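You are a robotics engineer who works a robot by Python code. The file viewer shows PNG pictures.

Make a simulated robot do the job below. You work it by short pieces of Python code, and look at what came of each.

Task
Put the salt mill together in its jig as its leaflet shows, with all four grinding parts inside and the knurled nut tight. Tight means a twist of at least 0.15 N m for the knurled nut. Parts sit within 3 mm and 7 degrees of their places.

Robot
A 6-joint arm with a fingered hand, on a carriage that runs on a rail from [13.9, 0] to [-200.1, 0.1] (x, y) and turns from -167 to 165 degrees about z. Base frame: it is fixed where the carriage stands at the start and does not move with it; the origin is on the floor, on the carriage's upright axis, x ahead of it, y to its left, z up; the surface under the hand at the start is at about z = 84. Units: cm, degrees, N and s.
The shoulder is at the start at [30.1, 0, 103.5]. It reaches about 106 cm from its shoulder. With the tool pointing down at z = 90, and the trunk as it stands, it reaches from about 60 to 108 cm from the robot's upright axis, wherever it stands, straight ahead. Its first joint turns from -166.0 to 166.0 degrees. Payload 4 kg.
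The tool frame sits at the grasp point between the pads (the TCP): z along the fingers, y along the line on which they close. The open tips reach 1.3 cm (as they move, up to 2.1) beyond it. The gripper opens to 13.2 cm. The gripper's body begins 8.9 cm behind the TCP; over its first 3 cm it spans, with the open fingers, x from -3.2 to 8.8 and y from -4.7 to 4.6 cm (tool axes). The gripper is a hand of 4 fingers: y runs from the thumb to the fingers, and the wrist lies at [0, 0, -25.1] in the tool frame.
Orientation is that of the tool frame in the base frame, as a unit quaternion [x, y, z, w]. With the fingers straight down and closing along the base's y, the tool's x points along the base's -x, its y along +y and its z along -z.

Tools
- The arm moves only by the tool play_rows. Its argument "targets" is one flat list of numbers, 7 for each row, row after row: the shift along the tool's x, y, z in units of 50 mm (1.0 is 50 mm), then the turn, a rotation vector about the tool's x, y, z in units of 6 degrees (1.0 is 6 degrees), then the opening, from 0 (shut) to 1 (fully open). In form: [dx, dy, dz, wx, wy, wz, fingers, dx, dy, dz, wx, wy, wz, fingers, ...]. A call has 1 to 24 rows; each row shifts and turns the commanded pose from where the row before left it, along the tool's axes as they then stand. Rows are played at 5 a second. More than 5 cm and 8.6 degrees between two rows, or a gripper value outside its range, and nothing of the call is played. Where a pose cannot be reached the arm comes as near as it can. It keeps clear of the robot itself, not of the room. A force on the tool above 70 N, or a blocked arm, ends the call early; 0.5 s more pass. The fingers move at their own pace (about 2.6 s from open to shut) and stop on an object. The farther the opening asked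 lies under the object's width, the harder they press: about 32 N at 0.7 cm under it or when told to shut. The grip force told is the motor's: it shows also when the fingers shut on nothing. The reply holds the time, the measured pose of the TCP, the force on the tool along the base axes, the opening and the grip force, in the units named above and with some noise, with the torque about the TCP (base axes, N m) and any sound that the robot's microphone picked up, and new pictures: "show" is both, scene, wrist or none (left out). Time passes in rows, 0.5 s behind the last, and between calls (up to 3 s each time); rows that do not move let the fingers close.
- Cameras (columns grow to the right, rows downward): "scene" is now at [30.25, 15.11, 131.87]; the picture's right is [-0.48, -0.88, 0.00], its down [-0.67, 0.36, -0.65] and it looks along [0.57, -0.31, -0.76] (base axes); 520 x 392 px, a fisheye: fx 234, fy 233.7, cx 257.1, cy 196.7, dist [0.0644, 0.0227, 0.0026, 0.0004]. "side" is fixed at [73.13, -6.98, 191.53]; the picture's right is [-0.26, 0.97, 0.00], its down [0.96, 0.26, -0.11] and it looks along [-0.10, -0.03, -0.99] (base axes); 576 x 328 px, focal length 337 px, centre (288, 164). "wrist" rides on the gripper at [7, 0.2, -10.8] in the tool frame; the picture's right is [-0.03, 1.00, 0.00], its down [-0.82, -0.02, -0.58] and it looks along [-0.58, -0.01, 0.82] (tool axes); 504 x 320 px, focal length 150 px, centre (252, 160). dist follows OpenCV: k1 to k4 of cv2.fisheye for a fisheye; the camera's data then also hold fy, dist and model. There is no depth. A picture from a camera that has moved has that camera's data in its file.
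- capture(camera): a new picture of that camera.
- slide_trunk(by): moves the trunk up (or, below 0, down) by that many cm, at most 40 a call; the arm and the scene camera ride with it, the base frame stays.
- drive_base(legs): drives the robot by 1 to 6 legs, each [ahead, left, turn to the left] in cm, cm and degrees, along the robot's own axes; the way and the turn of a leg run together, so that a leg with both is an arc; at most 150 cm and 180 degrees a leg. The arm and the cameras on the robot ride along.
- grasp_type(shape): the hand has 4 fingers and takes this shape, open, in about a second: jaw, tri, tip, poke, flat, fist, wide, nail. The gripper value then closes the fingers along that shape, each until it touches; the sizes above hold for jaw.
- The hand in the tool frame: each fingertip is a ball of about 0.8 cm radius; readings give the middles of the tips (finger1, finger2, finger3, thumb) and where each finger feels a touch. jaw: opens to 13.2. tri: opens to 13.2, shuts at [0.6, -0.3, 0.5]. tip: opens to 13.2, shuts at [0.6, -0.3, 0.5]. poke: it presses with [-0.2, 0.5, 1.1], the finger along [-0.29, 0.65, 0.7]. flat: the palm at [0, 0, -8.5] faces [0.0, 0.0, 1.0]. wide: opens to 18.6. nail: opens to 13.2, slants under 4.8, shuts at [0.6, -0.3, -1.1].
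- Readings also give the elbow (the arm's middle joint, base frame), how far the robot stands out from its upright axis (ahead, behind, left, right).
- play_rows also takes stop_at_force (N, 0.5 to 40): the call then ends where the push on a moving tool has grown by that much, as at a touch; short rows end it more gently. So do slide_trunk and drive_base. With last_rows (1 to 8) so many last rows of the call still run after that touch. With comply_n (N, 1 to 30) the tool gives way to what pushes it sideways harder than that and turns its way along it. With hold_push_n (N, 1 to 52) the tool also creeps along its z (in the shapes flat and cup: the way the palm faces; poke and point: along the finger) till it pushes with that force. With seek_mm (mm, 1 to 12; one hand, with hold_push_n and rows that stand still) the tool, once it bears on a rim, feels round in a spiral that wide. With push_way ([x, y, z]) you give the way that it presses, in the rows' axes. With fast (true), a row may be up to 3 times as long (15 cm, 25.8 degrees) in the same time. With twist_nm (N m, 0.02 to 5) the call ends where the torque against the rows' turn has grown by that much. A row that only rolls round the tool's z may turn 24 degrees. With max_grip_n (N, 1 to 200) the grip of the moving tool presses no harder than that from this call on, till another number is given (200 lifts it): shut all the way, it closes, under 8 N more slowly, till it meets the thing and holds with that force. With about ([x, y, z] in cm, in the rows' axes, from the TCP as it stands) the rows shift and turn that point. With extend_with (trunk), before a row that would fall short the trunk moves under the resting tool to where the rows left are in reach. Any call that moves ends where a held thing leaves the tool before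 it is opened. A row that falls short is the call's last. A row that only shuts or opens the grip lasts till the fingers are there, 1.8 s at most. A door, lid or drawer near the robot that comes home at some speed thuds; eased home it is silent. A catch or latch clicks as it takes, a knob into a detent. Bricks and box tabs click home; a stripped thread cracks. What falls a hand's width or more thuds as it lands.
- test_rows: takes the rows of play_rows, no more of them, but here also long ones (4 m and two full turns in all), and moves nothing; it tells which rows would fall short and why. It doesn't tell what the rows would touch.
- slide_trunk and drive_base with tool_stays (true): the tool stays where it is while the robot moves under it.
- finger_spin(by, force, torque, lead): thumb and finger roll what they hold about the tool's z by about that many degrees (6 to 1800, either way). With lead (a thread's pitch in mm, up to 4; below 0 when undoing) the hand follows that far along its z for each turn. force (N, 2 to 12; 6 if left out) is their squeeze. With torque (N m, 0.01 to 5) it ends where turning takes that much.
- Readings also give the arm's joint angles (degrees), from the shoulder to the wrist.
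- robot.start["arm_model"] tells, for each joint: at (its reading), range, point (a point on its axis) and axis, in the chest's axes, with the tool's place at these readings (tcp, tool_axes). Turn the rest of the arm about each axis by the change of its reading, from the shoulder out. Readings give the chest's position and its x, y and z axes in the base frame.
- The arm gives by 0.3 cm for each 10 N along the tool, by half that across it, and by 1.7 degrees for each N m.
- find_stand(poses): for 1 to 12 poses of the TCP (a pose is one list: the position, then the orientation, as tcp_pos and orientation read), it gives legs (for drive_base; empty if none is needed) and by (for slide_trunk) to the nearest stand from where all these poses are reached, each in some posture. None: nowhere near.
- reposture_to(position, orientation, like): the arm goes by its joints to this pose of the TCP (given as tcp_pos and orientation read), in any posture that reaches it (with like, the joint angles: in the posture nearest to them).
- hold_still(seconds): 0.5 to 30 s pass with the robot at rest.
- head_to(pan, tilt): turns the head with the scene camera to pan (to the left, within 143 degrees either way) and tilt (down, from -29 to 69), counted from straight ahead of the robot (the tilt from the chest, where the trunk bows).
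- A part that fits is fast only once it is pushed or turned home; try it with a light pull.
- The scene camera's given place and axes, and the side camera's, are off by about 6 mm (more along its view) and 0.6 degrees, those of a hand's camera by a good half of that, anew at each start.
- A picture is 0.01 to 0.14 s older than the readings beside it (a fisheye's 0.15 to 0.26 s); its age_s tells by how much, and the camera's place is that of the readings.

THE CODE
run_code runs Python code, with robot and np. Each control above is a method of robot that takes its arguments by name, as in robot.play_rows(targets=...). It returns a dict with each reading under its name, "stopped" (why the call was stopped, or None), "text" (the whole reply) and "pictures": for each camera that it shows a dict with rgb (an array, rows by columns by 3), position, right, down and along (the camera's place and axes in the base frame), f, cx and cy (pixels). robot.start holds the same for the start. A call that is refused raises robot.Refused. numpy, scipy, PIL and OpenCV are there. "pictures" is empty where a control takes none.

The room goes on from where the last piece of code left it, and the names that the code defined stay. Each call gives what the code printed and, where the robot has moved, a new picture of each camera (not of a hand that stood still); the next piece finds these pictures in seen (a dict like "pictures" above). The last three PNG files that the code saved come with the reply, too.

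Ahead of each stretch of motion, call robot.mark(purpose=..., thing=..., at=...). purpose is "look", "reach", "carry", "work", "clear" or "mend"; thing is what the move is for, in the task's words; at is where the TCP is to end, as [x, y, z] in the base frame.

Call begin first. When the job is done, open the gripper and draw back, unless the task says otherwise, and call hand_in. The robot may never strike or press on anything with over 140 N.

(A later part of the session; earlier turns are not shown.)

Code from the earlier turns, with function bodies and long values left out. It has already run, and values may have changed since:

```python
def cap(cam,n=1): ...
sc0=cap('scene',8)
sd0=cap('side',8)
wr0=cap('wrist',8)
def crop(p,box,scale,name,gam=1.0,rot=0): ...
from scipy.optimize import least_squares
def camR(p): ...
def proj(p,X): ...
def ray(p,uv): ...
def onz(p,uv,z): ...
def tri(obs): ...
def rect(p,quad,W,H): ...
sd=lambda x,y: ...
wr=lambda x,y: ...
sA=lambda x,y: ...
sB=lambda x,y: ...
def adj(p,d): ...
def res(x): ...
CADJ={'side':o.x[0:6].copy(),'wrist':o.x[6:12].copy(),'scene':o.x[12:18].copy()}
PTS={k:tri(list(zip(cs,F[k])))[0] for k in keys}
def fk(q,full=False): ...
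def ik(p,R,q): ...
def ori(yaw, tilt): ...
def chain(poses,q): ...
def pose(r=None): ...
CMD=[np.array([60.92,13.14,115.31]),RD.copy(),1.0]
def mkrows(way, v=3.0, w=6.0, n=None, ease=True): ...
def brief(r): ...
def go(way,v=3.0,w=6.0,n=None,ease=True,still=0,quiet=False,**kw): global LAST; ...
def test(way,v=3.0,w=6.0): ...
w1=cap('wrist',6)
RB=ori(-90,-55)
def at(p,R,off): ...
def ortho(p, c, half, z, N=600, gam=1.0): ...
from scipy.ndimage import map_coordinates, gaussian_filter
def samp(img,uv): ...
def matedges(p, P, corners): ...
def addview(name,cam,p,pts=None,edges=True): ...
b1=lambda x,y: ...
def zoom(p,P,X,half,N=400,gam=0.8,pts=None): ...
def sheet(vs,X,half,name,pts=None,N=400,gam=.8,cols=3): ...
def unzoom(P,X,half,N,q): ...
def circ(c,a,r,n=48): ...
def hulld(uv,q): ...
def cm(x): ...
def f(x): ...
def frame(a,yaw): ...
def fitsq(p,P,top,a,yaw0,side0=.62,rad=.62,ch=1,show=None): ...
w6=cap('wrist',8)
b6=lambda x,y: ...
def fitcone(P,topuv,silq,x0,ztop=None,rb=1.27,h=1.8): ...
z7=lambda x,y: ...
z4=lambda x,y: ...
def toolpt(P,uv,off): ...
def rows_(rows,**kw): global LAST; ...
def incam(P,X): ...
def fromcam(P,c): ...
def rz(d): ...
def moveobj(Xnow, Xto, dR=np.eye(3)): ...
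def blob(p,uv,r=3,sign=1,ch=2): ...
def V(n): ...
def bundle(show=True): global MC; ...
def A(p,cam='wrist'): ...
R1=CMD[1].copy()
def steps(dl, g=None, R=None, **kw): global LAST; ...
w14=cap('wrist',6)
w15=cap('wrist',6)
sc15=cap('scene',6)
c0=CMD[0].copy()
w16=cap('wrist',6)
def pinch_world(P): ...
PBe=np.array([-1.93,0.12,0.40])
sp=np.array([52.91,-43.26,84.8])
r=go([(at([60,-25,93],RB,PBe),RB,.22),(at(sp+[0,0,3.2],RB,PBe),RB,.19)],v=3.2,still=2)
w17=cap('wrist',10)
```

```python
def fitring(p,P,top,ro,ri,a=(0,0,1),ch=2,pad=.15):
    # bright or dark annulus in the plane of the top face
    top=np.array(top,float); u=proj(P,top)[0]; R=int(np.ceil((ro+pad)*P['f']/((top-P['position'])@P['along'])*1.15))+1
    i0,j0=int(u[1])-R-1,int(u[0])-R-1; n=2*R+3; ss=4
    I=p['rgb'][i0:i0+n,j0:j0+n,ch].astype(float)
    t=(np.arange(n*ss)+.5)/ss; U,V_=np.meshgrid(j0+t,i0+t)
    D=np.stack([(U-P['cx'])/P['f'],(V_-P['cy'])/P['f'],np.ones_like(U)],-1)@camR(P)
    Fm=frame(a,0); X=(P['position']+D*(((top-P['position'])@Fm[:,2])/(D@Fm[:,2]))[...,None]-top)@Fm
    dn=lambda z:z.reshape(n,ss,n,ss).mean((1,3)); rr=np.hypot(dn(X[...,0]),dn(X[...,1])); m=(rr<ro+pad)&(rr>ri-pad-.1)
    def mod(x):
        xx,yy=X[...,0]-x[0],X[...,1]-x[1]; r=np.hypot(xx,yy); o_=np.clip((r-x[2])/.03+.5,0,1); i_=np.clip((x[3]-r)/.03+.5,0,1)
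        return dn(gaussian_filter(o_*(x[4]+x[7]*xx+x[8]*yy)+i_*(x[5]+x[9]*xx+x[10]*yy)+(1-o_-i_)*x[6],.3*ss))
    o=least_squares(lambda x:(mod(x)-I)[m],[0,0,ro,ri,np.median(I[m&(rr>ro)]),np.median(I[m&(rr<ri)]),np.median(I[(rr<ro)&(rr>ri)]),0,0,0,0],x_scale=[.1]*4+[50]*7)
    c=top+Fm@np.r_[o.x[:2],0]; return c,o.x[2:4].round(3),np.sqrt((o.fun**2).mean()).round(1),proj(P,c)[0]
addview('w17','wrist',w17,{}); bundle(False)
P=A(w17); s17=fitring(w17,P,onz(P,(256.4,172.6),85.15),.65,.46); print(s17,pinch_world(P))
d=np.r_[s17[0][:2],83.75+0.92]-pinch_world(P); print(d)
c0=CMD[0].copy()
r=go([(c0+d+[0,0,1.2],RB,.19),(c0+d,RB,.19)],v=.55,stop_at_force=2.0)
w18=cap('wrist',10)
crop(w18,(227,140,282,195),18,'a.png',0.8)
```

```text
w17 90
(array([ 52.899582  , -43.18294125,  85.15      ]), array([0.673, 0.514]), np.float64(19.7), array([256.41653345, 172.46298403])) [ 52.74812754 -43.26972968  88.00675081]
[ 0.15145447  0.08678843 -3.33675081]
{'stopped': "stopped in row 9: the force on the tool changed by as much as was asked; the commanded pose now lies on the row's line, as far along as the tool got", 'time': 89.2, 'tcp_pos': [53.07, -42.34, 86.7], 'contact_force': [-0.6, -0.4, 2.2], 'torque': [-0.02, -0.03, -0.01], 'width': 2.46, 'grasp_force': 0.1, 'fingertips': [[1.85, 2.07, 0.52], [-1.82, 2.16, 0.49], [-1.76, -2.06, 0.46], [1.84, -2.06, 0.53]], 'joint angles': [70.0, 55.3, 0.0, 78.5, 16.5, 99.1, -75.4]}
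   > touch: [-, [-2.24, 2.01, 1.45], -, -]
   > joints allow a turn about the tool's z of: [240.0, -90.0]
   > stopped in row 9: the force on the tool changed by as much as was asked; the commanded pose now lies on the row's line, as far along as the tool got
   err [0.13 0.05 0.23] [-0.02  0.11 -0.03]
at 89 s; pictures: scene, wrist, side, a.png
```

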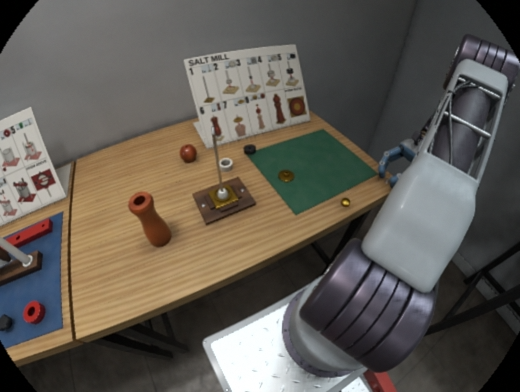

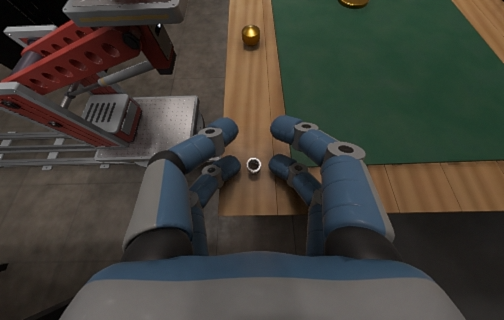

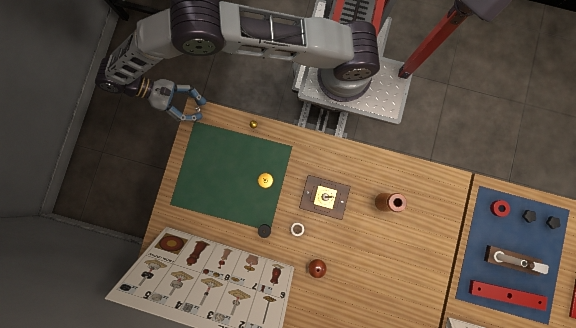

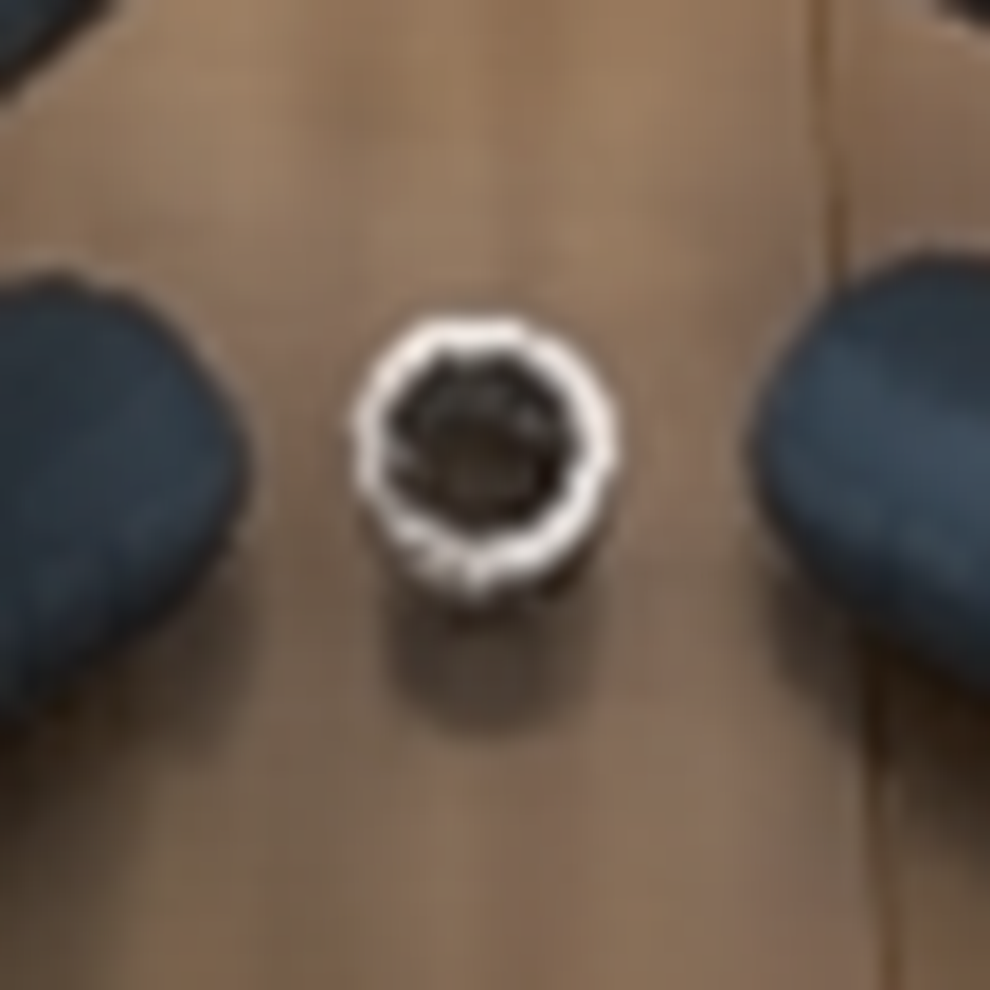

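```python
CMD[1]=RB
r=steps([[-.08,-.05,.07],[0,0,0]],g=[.18,.03],max_grip_n=4)
w19=cap('wrist',8)
crop(w19,(227,140,282,195),18,'a.png',0.8)
```

```text
{'stopped': None, 'time': 90.6, 'tcp_pos': [52.84, -42.46, 86.73], 'contact_force': [0.6, 0.0, 1.5], 'torque': [0.01, 0.05, 0.01], 'width': 0.48, 'grasp_force': 0.0, 'fingertips': [[1.81, 0.99, 0.46], [-1.81, 1.3, 0.55], [-1.84, -1.32, 0.59], [1.75, -1.04, 0.52]], 'joint angles': [70.2, 55.3, 0.0, 78.5, 16.4, 99.2, -75.5]}
   > touch: [-, [-1.81, 0.69, 0.6], [-1.97, -0.88, 1.01], -]
   > joints allow a turn about the tool's z of: [240.0, -90.0]
   err [-0.15 -0.07 -0.04]
at 91 s; pictures: scene, wrist, side, a.png
```

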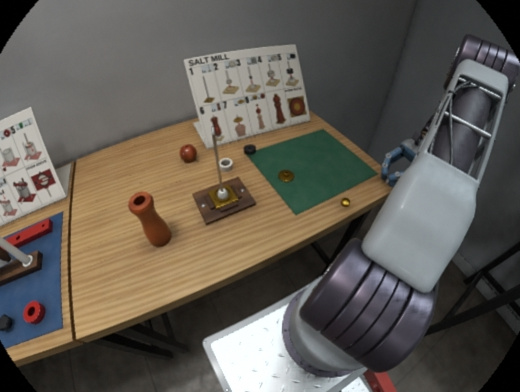

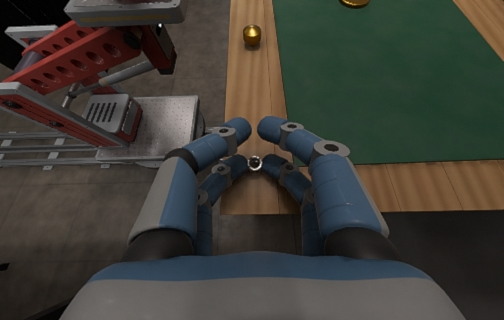

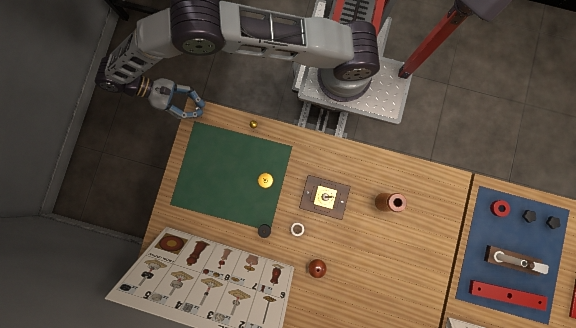

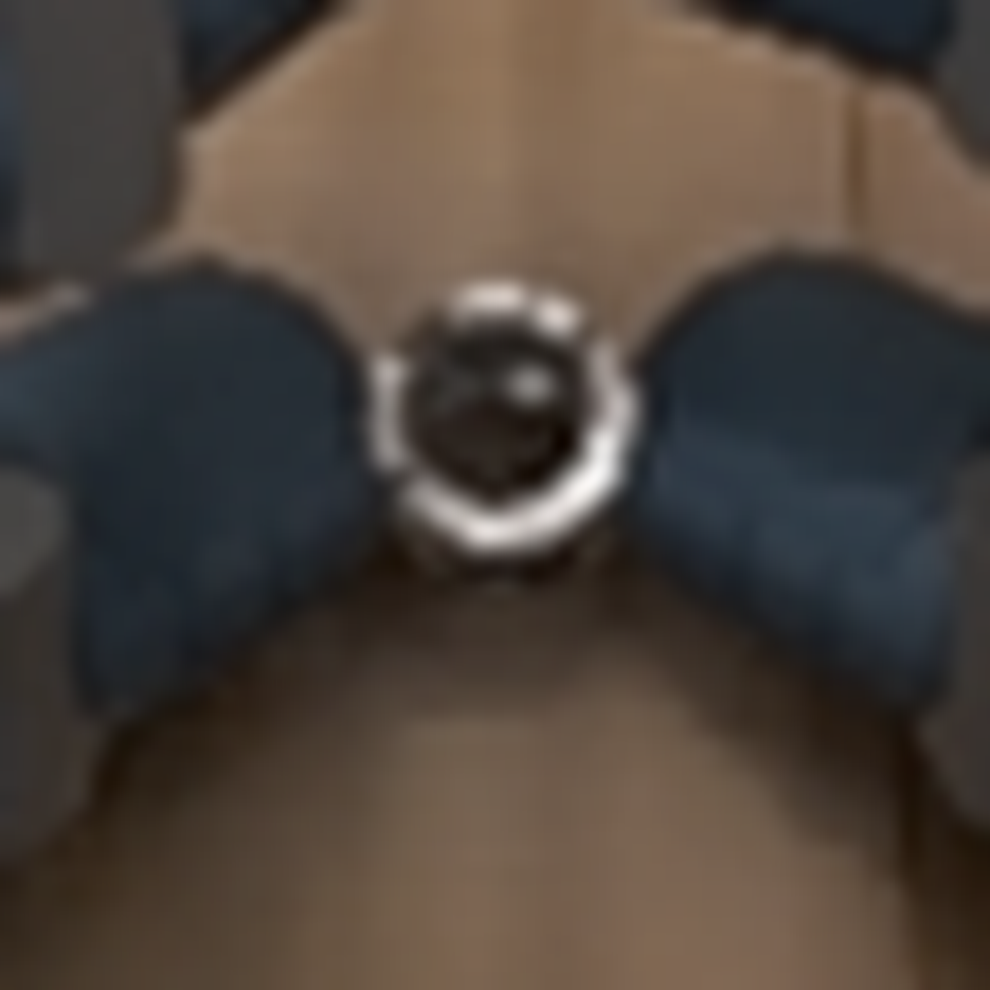

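```python
r=steps([[0,0,0]],g=[0.0])
robot.mark(purpose='carry',thing='spring',at=at([69.55,3.93,89.0],RB,PBe).round(1).tolist())
r=steps([[0,0,.3],[0,0,.6],[0,0,.7],[0,0,.4]])
w20=cap('wrist',8)
crop(w20,(227,140,282,195),18,'a.png',0.8)
```

```text
{'stopped': None, 'time': 91.6, 'tcp_pos': [52.87, -42.44, 86.7], 'contact_force': [-0.2, 0.0, 0.9], 'torque': [-0.02, 0.01, -0.03], 'width': 0.2, 'grasp_force': 3.9, 'fingertips': [[1.74, 0.62, 0.45], [-1.81, 1.3, 0.55], [-1.76, -1.16, 0.6], [1.77, -0.77, 0.52]], 'joint angles': [70.2, 55.3, 0.0, 78.5, 16.4, 99.2, -75.5]}
   > mean force: [-0.25, -0.03, 1.38]
   > touch: [-, [-1.91, 0.73, 0.69], [-1.82, -0.67, 0.77], -]
   > joints allow a turn about the tool's z of: [240.0, -90.0]
   err [-0.12 -0.05 -0.07]
{'stopped': None, 'time': 93.0, 'tcp_pos': [52.78, -42.53, 88.77], 'contact_force': [-0.2, 0.5, 0.0], 'torque': [0.02, -0.01, -0.03], 'width': 0.2, 'grasp_force': 3.7, 'fingertips': [[1.74, 0.62, 0.45], [-1.81, 1.3, 0.55], [-1.76, -1.16, 0.6], [1.77, -0.77, 0.52]], 'joint angles': [70.2, 53.5, 0.0, 78.6, 16.5, 100.7, -75.0]}
   > touch: [-, [-1.77, 0.69, 0.62], [-1.87, -0.56, 0.68], -]
   > joints allow a turn about the tool's z of: [240.0, -90.0]
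   err [-0.21 -0.14  0.  ]
at 93 s; pictures: scene, wrist, side, a.png
```

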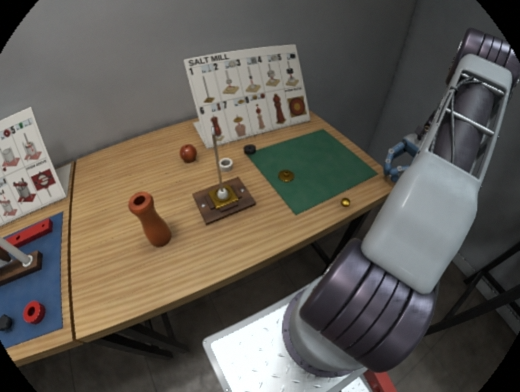

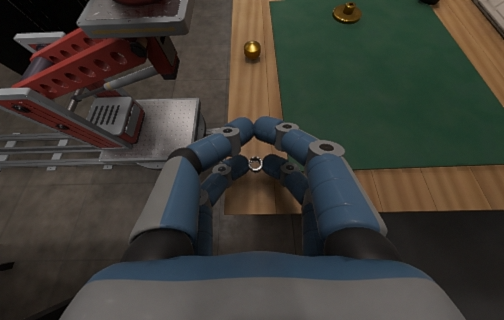

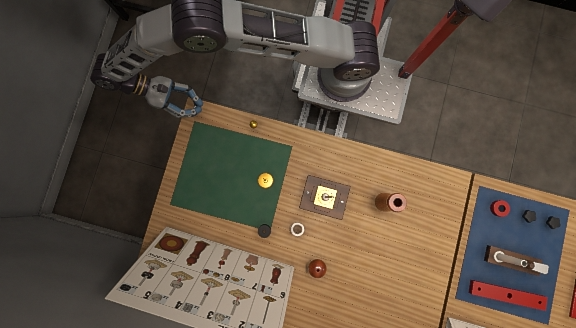

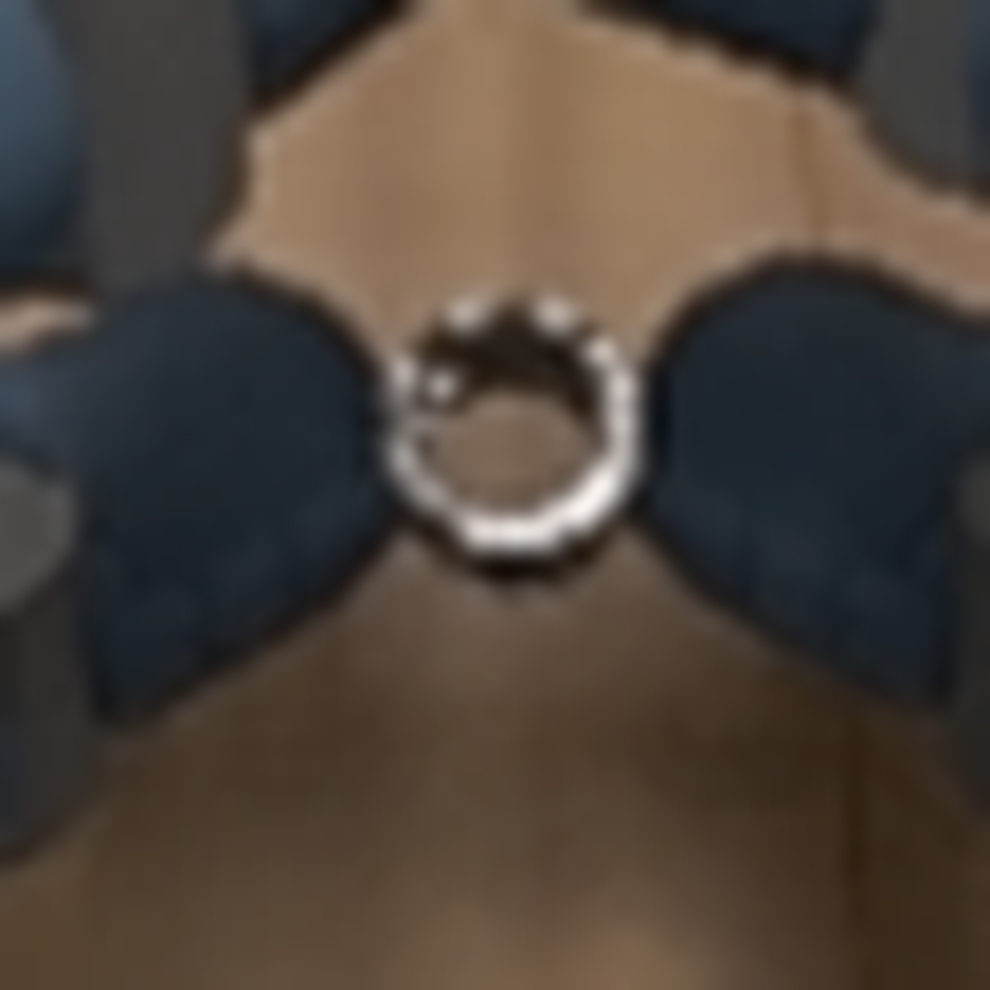

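```python
CMD[0]=CMD[0]+np.array([-.16,-.09,-.04])
MR=np.array([[-.0248,.9997,-.0003],[-.8158,-.0204,-.578],[-.5778,-.0141,.8161]]); MP=np.array([6.95,.15,-10.8])
def toolcam(): 
    return adj(dict(position=MP,right=MR[0],down=MR[1],along=MR[2],f=149.6,cx=252.,cy=160.),CADJ['wrist'])
def uv2tool(uv,depth):
    C=toolcam(); d=ray(C,uv); return C['position']+d*depth/(d@C['along'])
htool=uv2tool((255.42,162.7),13.42); 
SH=np.array([69.42,4.66,109.88])+R1@htool; print(htool,SH, 'camera frame',PTS['h12'])
OFFS=SH-np.array([69.53,3.94,108.92]); print(OFFS)
P=A(w18); s18=fitring(w18,P,onz(P,(227+485/18,140+443/18),85.0),.65,.5); print(s18, incam(P,s18[0]))
print(tri([(A(w17),s17[3]),(P,s18[3]),(A(sd0,'side'),sd(146,75))]))
stool=uv2tool((227+513/18,140+428/18),14.1)
tgt=np.array([SH[0],SH[1],106.6+OFFS[2]+1.2+0.8])
way=[(at([60,-22,104],RB,stool),RB,0),(at(tgt+[0,-3,1.6],RB,stool),RB,0),(at(tgt,RB,stool),RB,0)]
r=go(way,v=3.0,still=2)
w21=cap('wrist',10); sc21=cap('scene',10)
crop(w21,(227,145,282,225),13,'a.png',0.8)
crop(sc21,(190,90,250,150),16,'b.png',0.8)
```

```text
[-1.19465006  0.09231666 -0.08611096] [ 69.50307664   3.90316748 108.95079118] camera frame [ 69.48930594   3.92116804 108.96298387]
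[-0.02692336 -0.03683252  0.03079118]
(array([ 52.91694603, -43.08033507,  85.        ]), array([0.698, 0.528]), np.float64(22.7), array([253.78664692, 164.60100401])) [ 0.17061158  0.43936188 14.28569427]
(array([ 52.90690151, -43.31506681,  85.69118531]), [array([ 0.1, -0.1]), array([-0.1,  0.1]), array([-0., -0.])])
{'stopped': None, 'time': 97.7, 'tcp_pos': [69.46, 4.71, 110.27], 'contact_force': [-0.2, 0.3, -0.4], 'torque': [0.01, -0.02, 0.03], 'width': 0.2, 'grasp_force': 3.9, 'fingertips': [[1.74, 0.62, 0.45], [-1.81, 1.3, 0.55], [-1.76, -1.16, 0.6], [1.77, -0.77, 0.52]], 'joint angles': [22.0, 8.9, 0.0, 119.3, 49.9, 83.5, -42.7]}
   > mean force: [0.29, 0.12, -0.13]
   > touch: [-, [-1.96, 0.64, 0.58], [-1.8, -0.59, 0.61], -]
   > joints allow a turn about the tool's z of: [210.0, -130.0]
   err [0.06 0.17 0.03] [-0.02  0.11 -0.03]
at 98 s; pictures: scene, wrist, side, a.png, b.png
```

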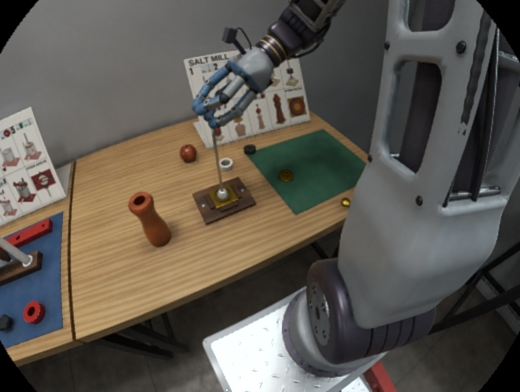

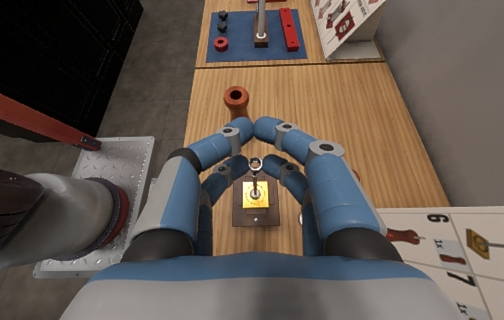

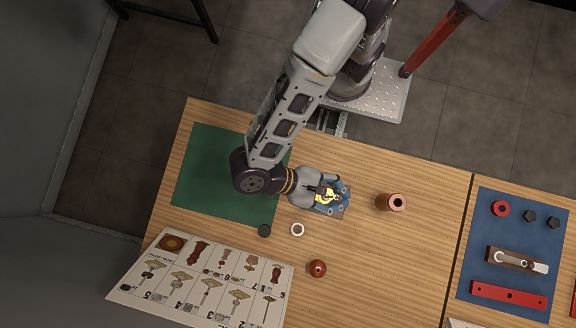

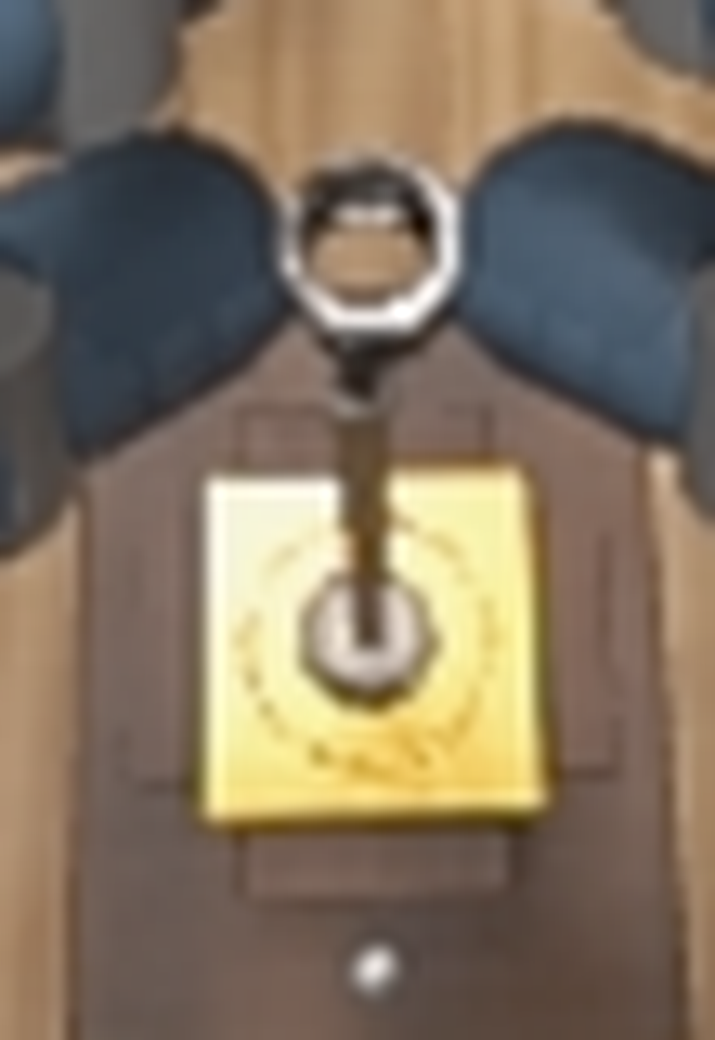

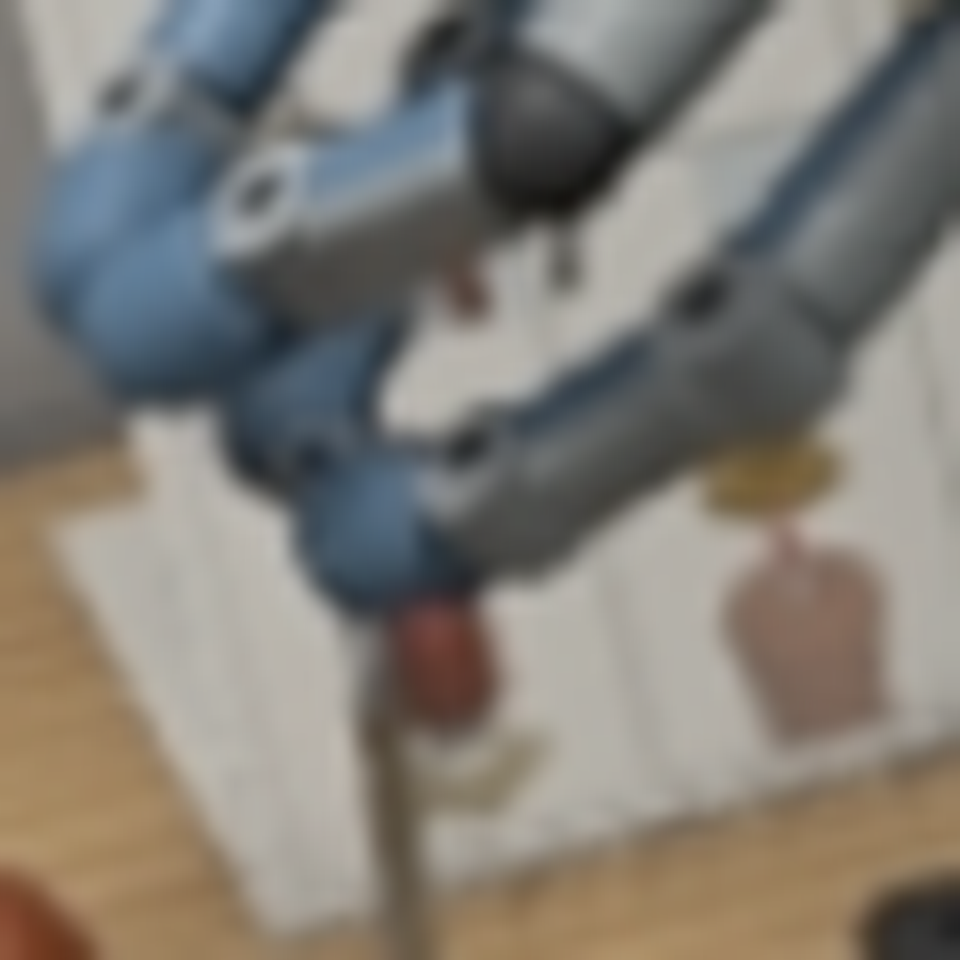

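```python
def locview(name,w,extra=None):
    addview(name,'wrist',w,extra or {})
    P=A(w)
    for k,r_,sg,ch in (('s1',3,1,2),('body',7,-1,0),('far',3,-1,0)):
        u=proj(P,PTS[k])[0]
        if 10<u[0]<494 and 10<u[1]<310:
            b=blob(w,u,r_,sg,ch); print(k,(b-u).round(2))
            if np.abs(b-u).max()<2.5: V(name)['pts'][k]=b
    bundle(False); print(w['dv'].round(2))
    return A(w)
P=locview('w21',w21)
uvs=(227+372/13,145+242/13); print(uvs)
for dep in (13.7,14.1,14.4):
    d=ray(P,uvs); X=P['position']+d*dep/(d@P['along']); print(dep,X.round(2),(proj(A(sc21,'scene'),X)[0]-[190,90])*16)
print(PTS['tip'], (proj(P,[PTS['tip'],PTS['tip']+[0,-.25,-2.0]])-[227,145])*13)
print('w14 shoulder',(proj(A(w14),[PTS['tip']+[0,-.25,-h] for h in (1.6,1.8,2.0,2.2)])-[202,115])*8,(proj(A(w6),[PTS['tip']+[0,-.25,-h] for h in (1.6,1.8,2.0,2.2)])-[212,120])*11)
```

```text
w21 0
s1 [-0.43  0.05]
body [-0.42  0.19]
far [-0.41  0.47]
[ 0.03  0.   -0.02 -0.04 -0.07 -0.01]
(255.6153846153846, 163.6153846153846)
13.7 [ 69.6    3.9  109.03] [336.4228837  421.54629905]
14.1 [ 69.6    4.03 108.65] [330.25017652 451.4261801 ]
14.4 [ 69.6    4.12 108.37] [325.67275858 473.68877501]
[ 69.51372034   3.90159501 106.6899921 ] [[362.16823017 332.36588095]
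 [364.27409624 418.22520411]]
w14 shoulder [[418.54989695 114.87735991]
 [418.91473888 130.99316898]
 [419.26240945 146.35048417]
 [419.59409304 161.00162234]] [[452.19866787 358.5764945 ]
 [452.40914021 364.85383836]
 [452.6157252  371.01524144]
 [452.81852952 377.06388645]]
at 98 s; pictures: none, as the robot has not moved
```

```python
r=steps([[-.09,-.12,-.15]]+[[0,0,-.3]]*6,stop_at_force=1.5)
w22=cap('wrist',8)
crop(w22,(227,145,282,225),13,'a.png',0.8)
```

```text
{'stopped': None, 'time': 99.5, 'tcp_pos': [69.42, 4.45, 108.2], 'contact_force': [-0.7, -0.8, -0.1], 'torque': [0.02, 0.0, -0.02], 'width': 0.2, 'grasp_force': 3.4, 'fingertips': [[1.74, 0.62, 0.45], [-1.81, 1.3, 0.55], [-1.76, -1.16, 0.6], [1.77, -0.77, 0.52]], 'joint angles': [22.3, 10.5, 0.0, 120.9, 50.1, 81.6, -45.3]}
   > touch: [-, [-1.98, 0.72, 0.54], [-1.77, -0.6, 0.61], -]
   > joints allow a turn about the tool's z of: [210.0, -120.0]
   err [ 0.11  0.03 -0.09]
at 100 s; pictures: scene, wrist, side, a.png
```

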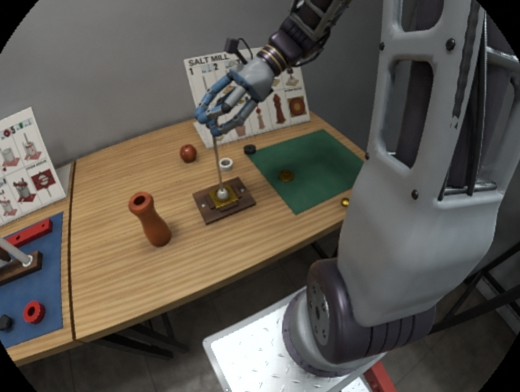

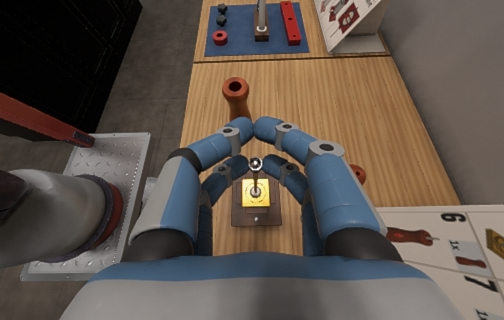

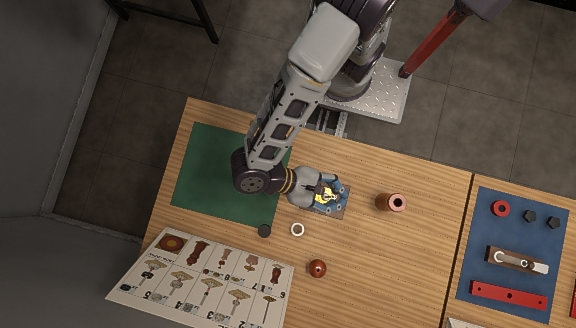

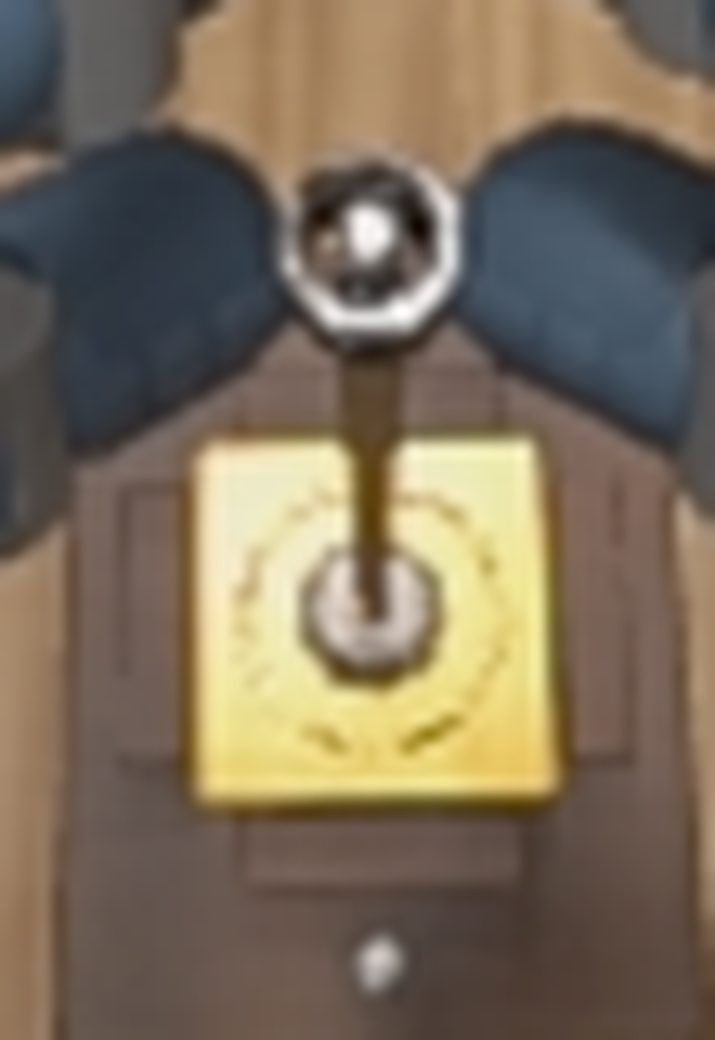

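```python
r=steps([[0,.04,-.45]]+[[0,0,-.45]]*2+[[0,0,-1.13]]*13+[[0,0,-.25]]*8,stop_at_force=1.5)
w23=cap('wrist',6); sc23=cap('scene',6)
crop(w23,(212,125,302,215),10,'a.png',0.8)
crop(sc23,(190,150,260,220),12,'b.png',0.8)
```

```text
{'stopped': "stopped in row 24: the force on the tool changed by as much as was asked; the commanded pose now lies on the row's line, as far along as the tool got", 'time': 108.1, 'tcp_pos': [69.29, 4.46, 90.65], 'contact_force': [-0.1, -0.6, 0.1], 'torque': [0.0, -0.01, 0.01], 'width': 0.2, 'grasp_force': 3.9, 'fingertips': [[1.74, 0.62, 0.45], [-1.81, 1.3, 0.55], [-1.76, -1.16, 0.6], [1.77, -0.77, 0.52]], 'joint angles': [22.3, 29.8, 0.0, 127.9, 56.4, 65.6, -67.2]}
   > touch: [-, [-1.91, 0.73, 0.49], [-1.78, -0.59, 0.6], -]
   > joints allow a turn about the tool's z of: [240.0, -100.0]
   > stopped in row 24: the force on the tool changed by as much as was asked; the commanded pose now lies on the row's line, as far along as the tool got
   err [-0.02  0.    0.4 ]
at 108 s; pictures: scene, wrist, side, a.png, b.png
```

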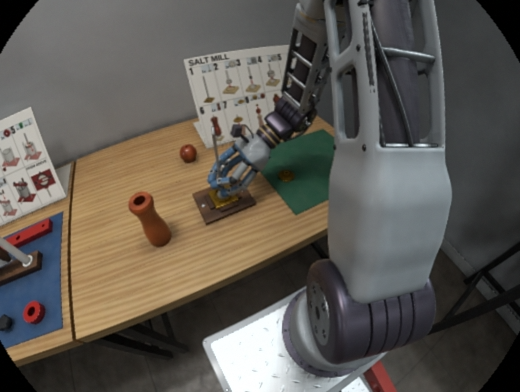

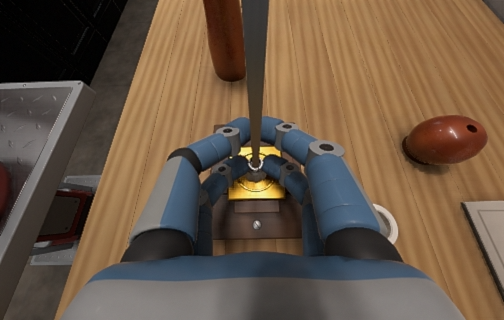

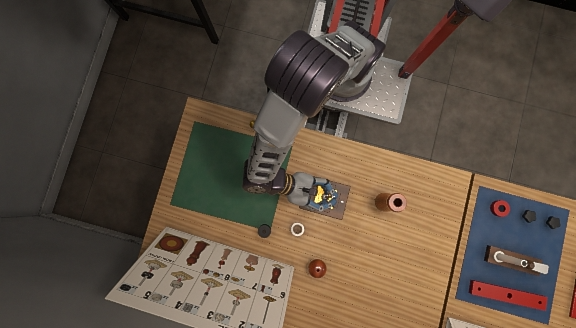

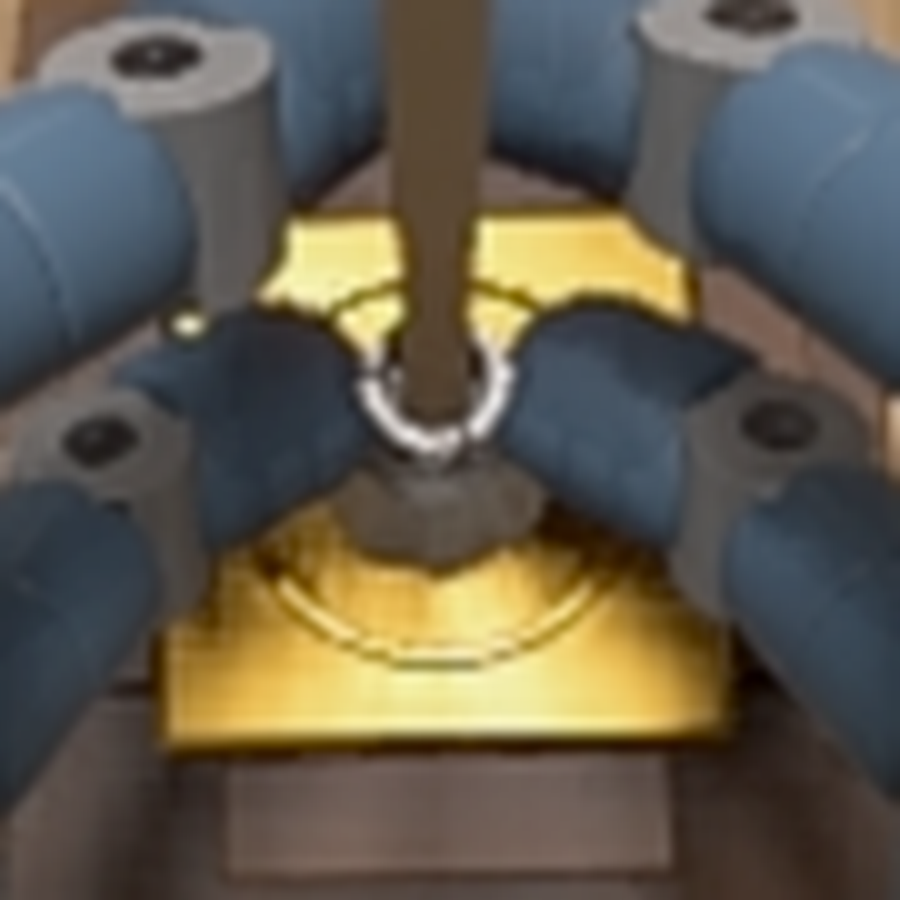

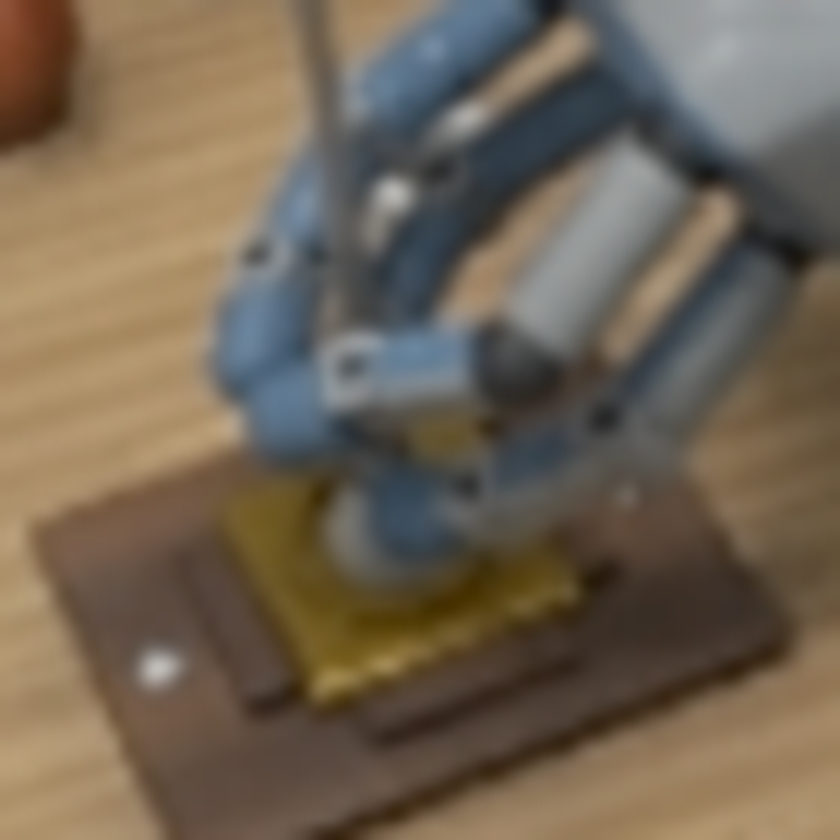

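```python
robot.mark(purpose='clear',thing='spring',at=(CMD[0]+[0,-5,1.2]).round(1).tolist())
r=rows_([[0,0,0,0,0,0,.25]])
c0=CMD[0].copy()
rg=np.array([81.36,-1.88,84.85])
robot.mark(purpose='reach',thing='grinding ring',at=at(rg,RB,PBe).round(1).tolist())
way=[(c0+[0,-1.5,.6],RB,.28),(c0+[.5,-5,1.2],RB,.35),(at(rg+[0,0,3.6],RB,PBe),RB,.43)]
r=go(way,v=2.0,still=2)
w24=cap('wrist',8); sc24=cap('scene',8)
crop(w24,(207,130,302,210),10,'a.png',0.8)
crop(sc24,(190,150,260,220),12,'b.png',0.8)
```

```text
{'stopped': None, 'time': 109.2, 'tcp_pos': [69.29, 4.45, 90.63], 'contact_force': [0.1, -0.8, 0.1], 'torque': [-0.04, 0.02, 0.01], 'width': 3.27, 'grasp_force': 0.0, 'fingertips': [[1.77, 2.39, 0.45], [-1.83, 2.38, 0.56], [-1.79, -2.52, 0.49], [1.86, -2.49, 0.55]], 'joint angles': [22.4, 29.8, 0.0, 127.9, 56.4, 65.6, -67.2]}
   > mean force: [-0.09, 0.01, -0.01]
   > joints allow a turn about the tool's z of: [240.0, -100.0]
{'stopped': None, 'time': 111.8, 'tcp_pos': [81.38, -1.18, 90.26], 'contact_force': [0.6, -0.9, 1.0], 'torque': [0.03, 0.01, 0.02], 'width': 5.54, 'grasp_force': 0.1, 'fingertips': [[1.79, 3.61, 0.52], [-1.83, 3.64, 0.53], [-1.8, -3.59, 0.51], [1.77, -3.57, 0.46]], 'joint angles': [23.0, 40.8, 0.0, 103.9, 51.8, 73.6, -56.1]}
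   > mean force: [0.3, -0.24, 0.34]
   > joints allow a turn about the tool's z of: [220.0, -110.0]
   err [ 0.14 -0.08 -0.  ] [ 0.02  0.15 -0.11]
at 112 s; pictures: scene, wrist, side, a.png, b.png
```

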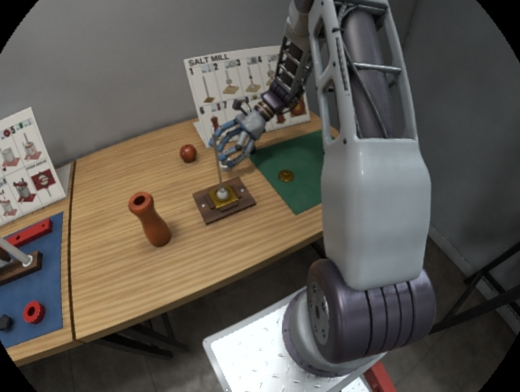

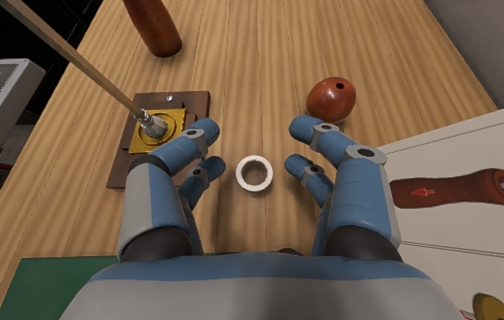

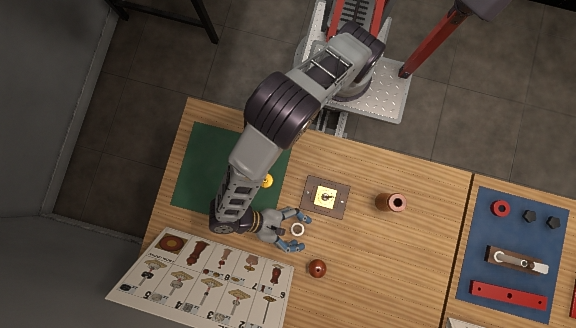

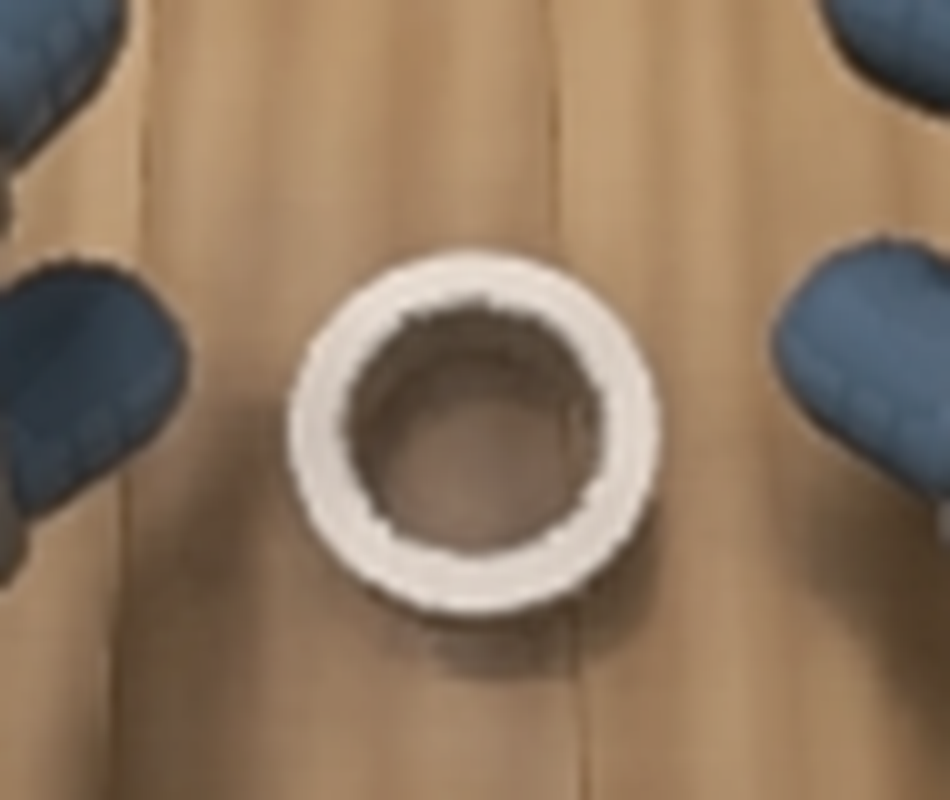

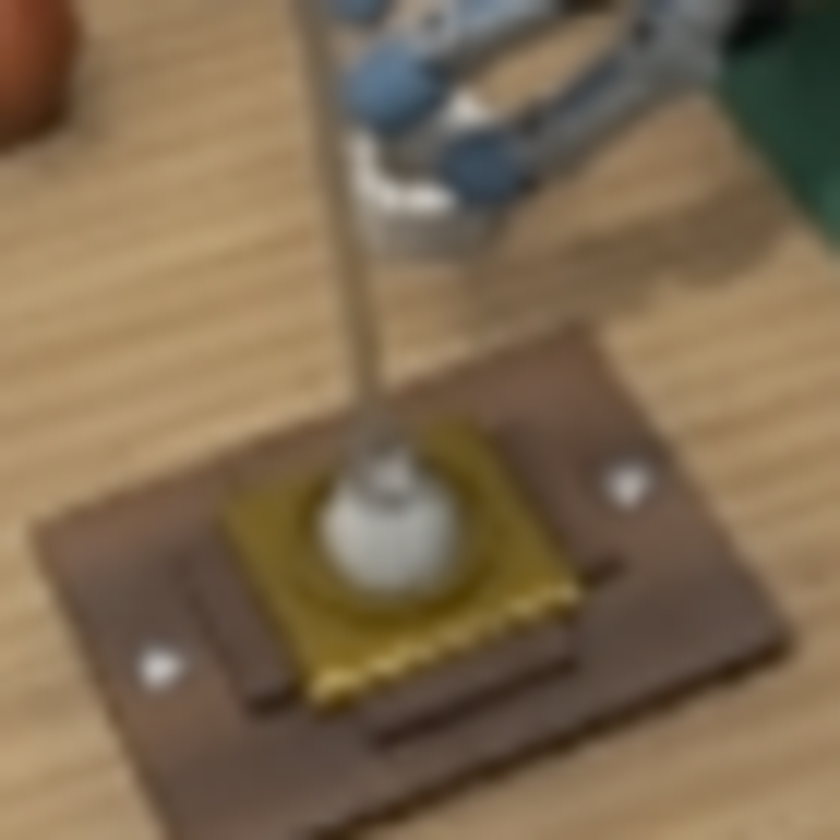

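```python
addview('w24','wrist',w24,{})
P=A(w24); s24=fitring(w24,P,onz(P,(254.4,173.3),85.78),2.05,1.42); print(s24)
V('w24')['pts'].update({'ring':s24[3],'s2':blob(w24,(170,98))}); bundle(False); P=A(w24); print(PTS['ring'],w24['dv'].round(2))
s24=fitring(w24,P,onz(P,s24[3],PTS['ring'][2]),2.05,1.42); print(s24)
d=np.r_[s24[0][:2],85.05]-pinch_world(P); print(d)
c0=CMD[0].copy()
r=go([(c0+d+[0,0,1.6],RB,.42),(c0+d,RB,.42)],v=.9)
w25=cap('wrist',8)
crop(w25,(207,125,302,205),10,'a.png',0.8)
P=A(w25); s25=fitring(w25,P,s24[0],2.05,1.42); print(s25,pinch_world(P))
```

```text
w24 18
(array([81.25528543, -1.90171046, 85.78      ]), array([2.081, 1.481]), np.float64(10.3), array([254.37142529, 172.59862524]))
[81.27751689 -1.9129673  85.90826667] [-0.    0.    0.12 -0.05 -0.09  0.02]
(array([81.27407683, -1.90772816, 85.90826667]), array([2.052, 1.459]), np.float64(10.3), array([254.36940724, 172.56672746]))
[-0.07972987 -0.01973422 -3.31896563]
{'stopped': None, 'time': 113.4, 'tcp_pos': [81.24, -1.2, 86.96], 'contact_force': [-0.2, -0.2, 0.0], 'torque': [-0.02, 0.03, 0.03], 'width': 5.56, 'grasp_force': 0.1, 'fingertips': [[1.79, 3.61, 0.52], [-1.83, 3.64, 0.53], [-1.8, -3.59, 0.51], [1.77, -3.57, 0.46]], 'joint angles': [23.0, 44.0, 0.0, 104.2, 52.8, 71.4, -59.1]}
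   > joints allow a turn about the tool's z of: [230.0, -110.0]
   err [ 0.08 -0.08  0.02] [ 0.02  0.15 -0.11]
(array([81.46350124, -1.90930332, 85.90826667]), array([2.037, 1.455]), np.float64(11.2), array([255.86553702, 163.31925828])) [81.37752767 -1.84616927 85.00268183]
at 113 s; pictures: scene, wrist, side, a.png
```

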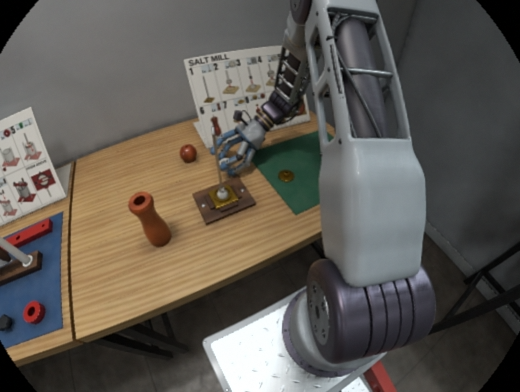

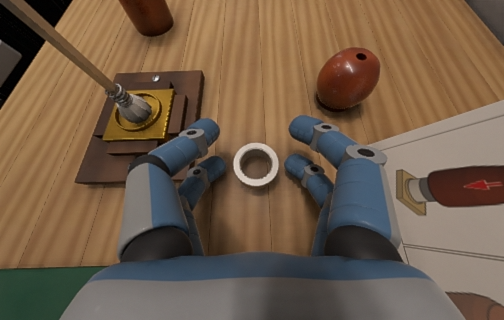

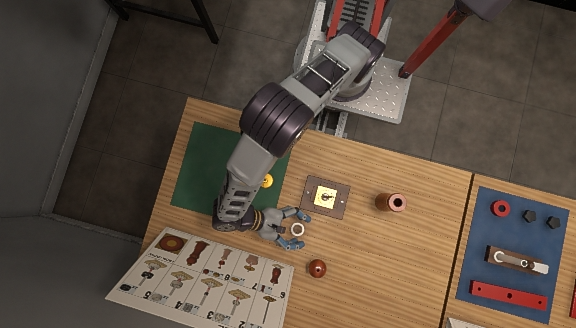

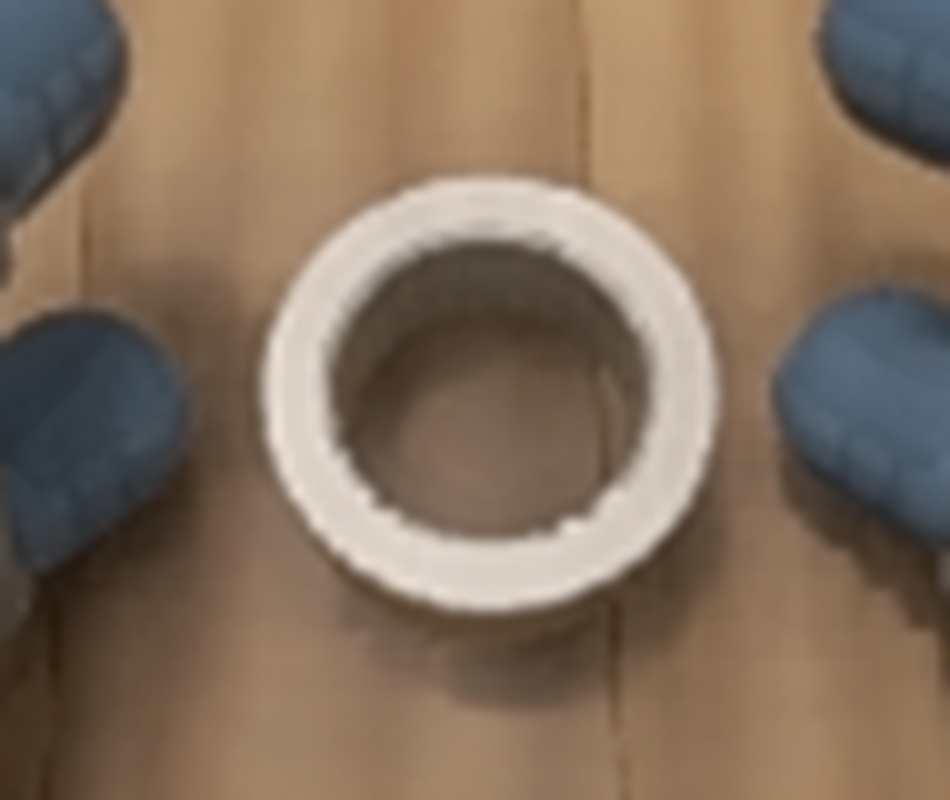

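```python
r=steps([[.06,-.05,0],[0,0,0]],g=[.39,.22],max_grip_n=6)
w26=cap('wrist',6)
crop(w26,(207,125,302,205),10,'a.png',0.8)
P=A(w26); s26=fitring(w26,P,s25[0],2.05,1.45); print(s26,incam(P,s26[0]))
```

```text
{'stopped': None, 'time': 115.2, 'tcp_pos': [81.35, -1.2, 87.04], 'contact_force': [0.4, -0.1, -0.7], 'torque': [0.02, 0.01, -0.03], 'width': 3.31, 'grasp_force': 5.8, 'fingertips': [[1.89, 1.74, 0.26], [-1.81, 2.76, 0.51], [-1.84, -2.59, 0.53], [1.79, -1.93, 0.31]], 'joint angles': [23.0, 44.1, 0.0, 104.0, 52.7, 71.4, -59.0]}
   > touch: [-, [-1.71, 2.11, 0.61], [-1.92, -2.08, 0.39], -]
   > joints allow a turn about the tool's z of: [230.0, -110.0]
   err [ 0.13 -0.03  0.1 ]
(array([81.46839374, -2.05060712, 85.90826667]), array([2.048, 1.452]), np.float64(24.1), array([255.48654523, 163.21181904])) [ 0.31453051  0.28974673 13.49581348]
at 115 s; pictures: scene, wrist, side, a.png
```

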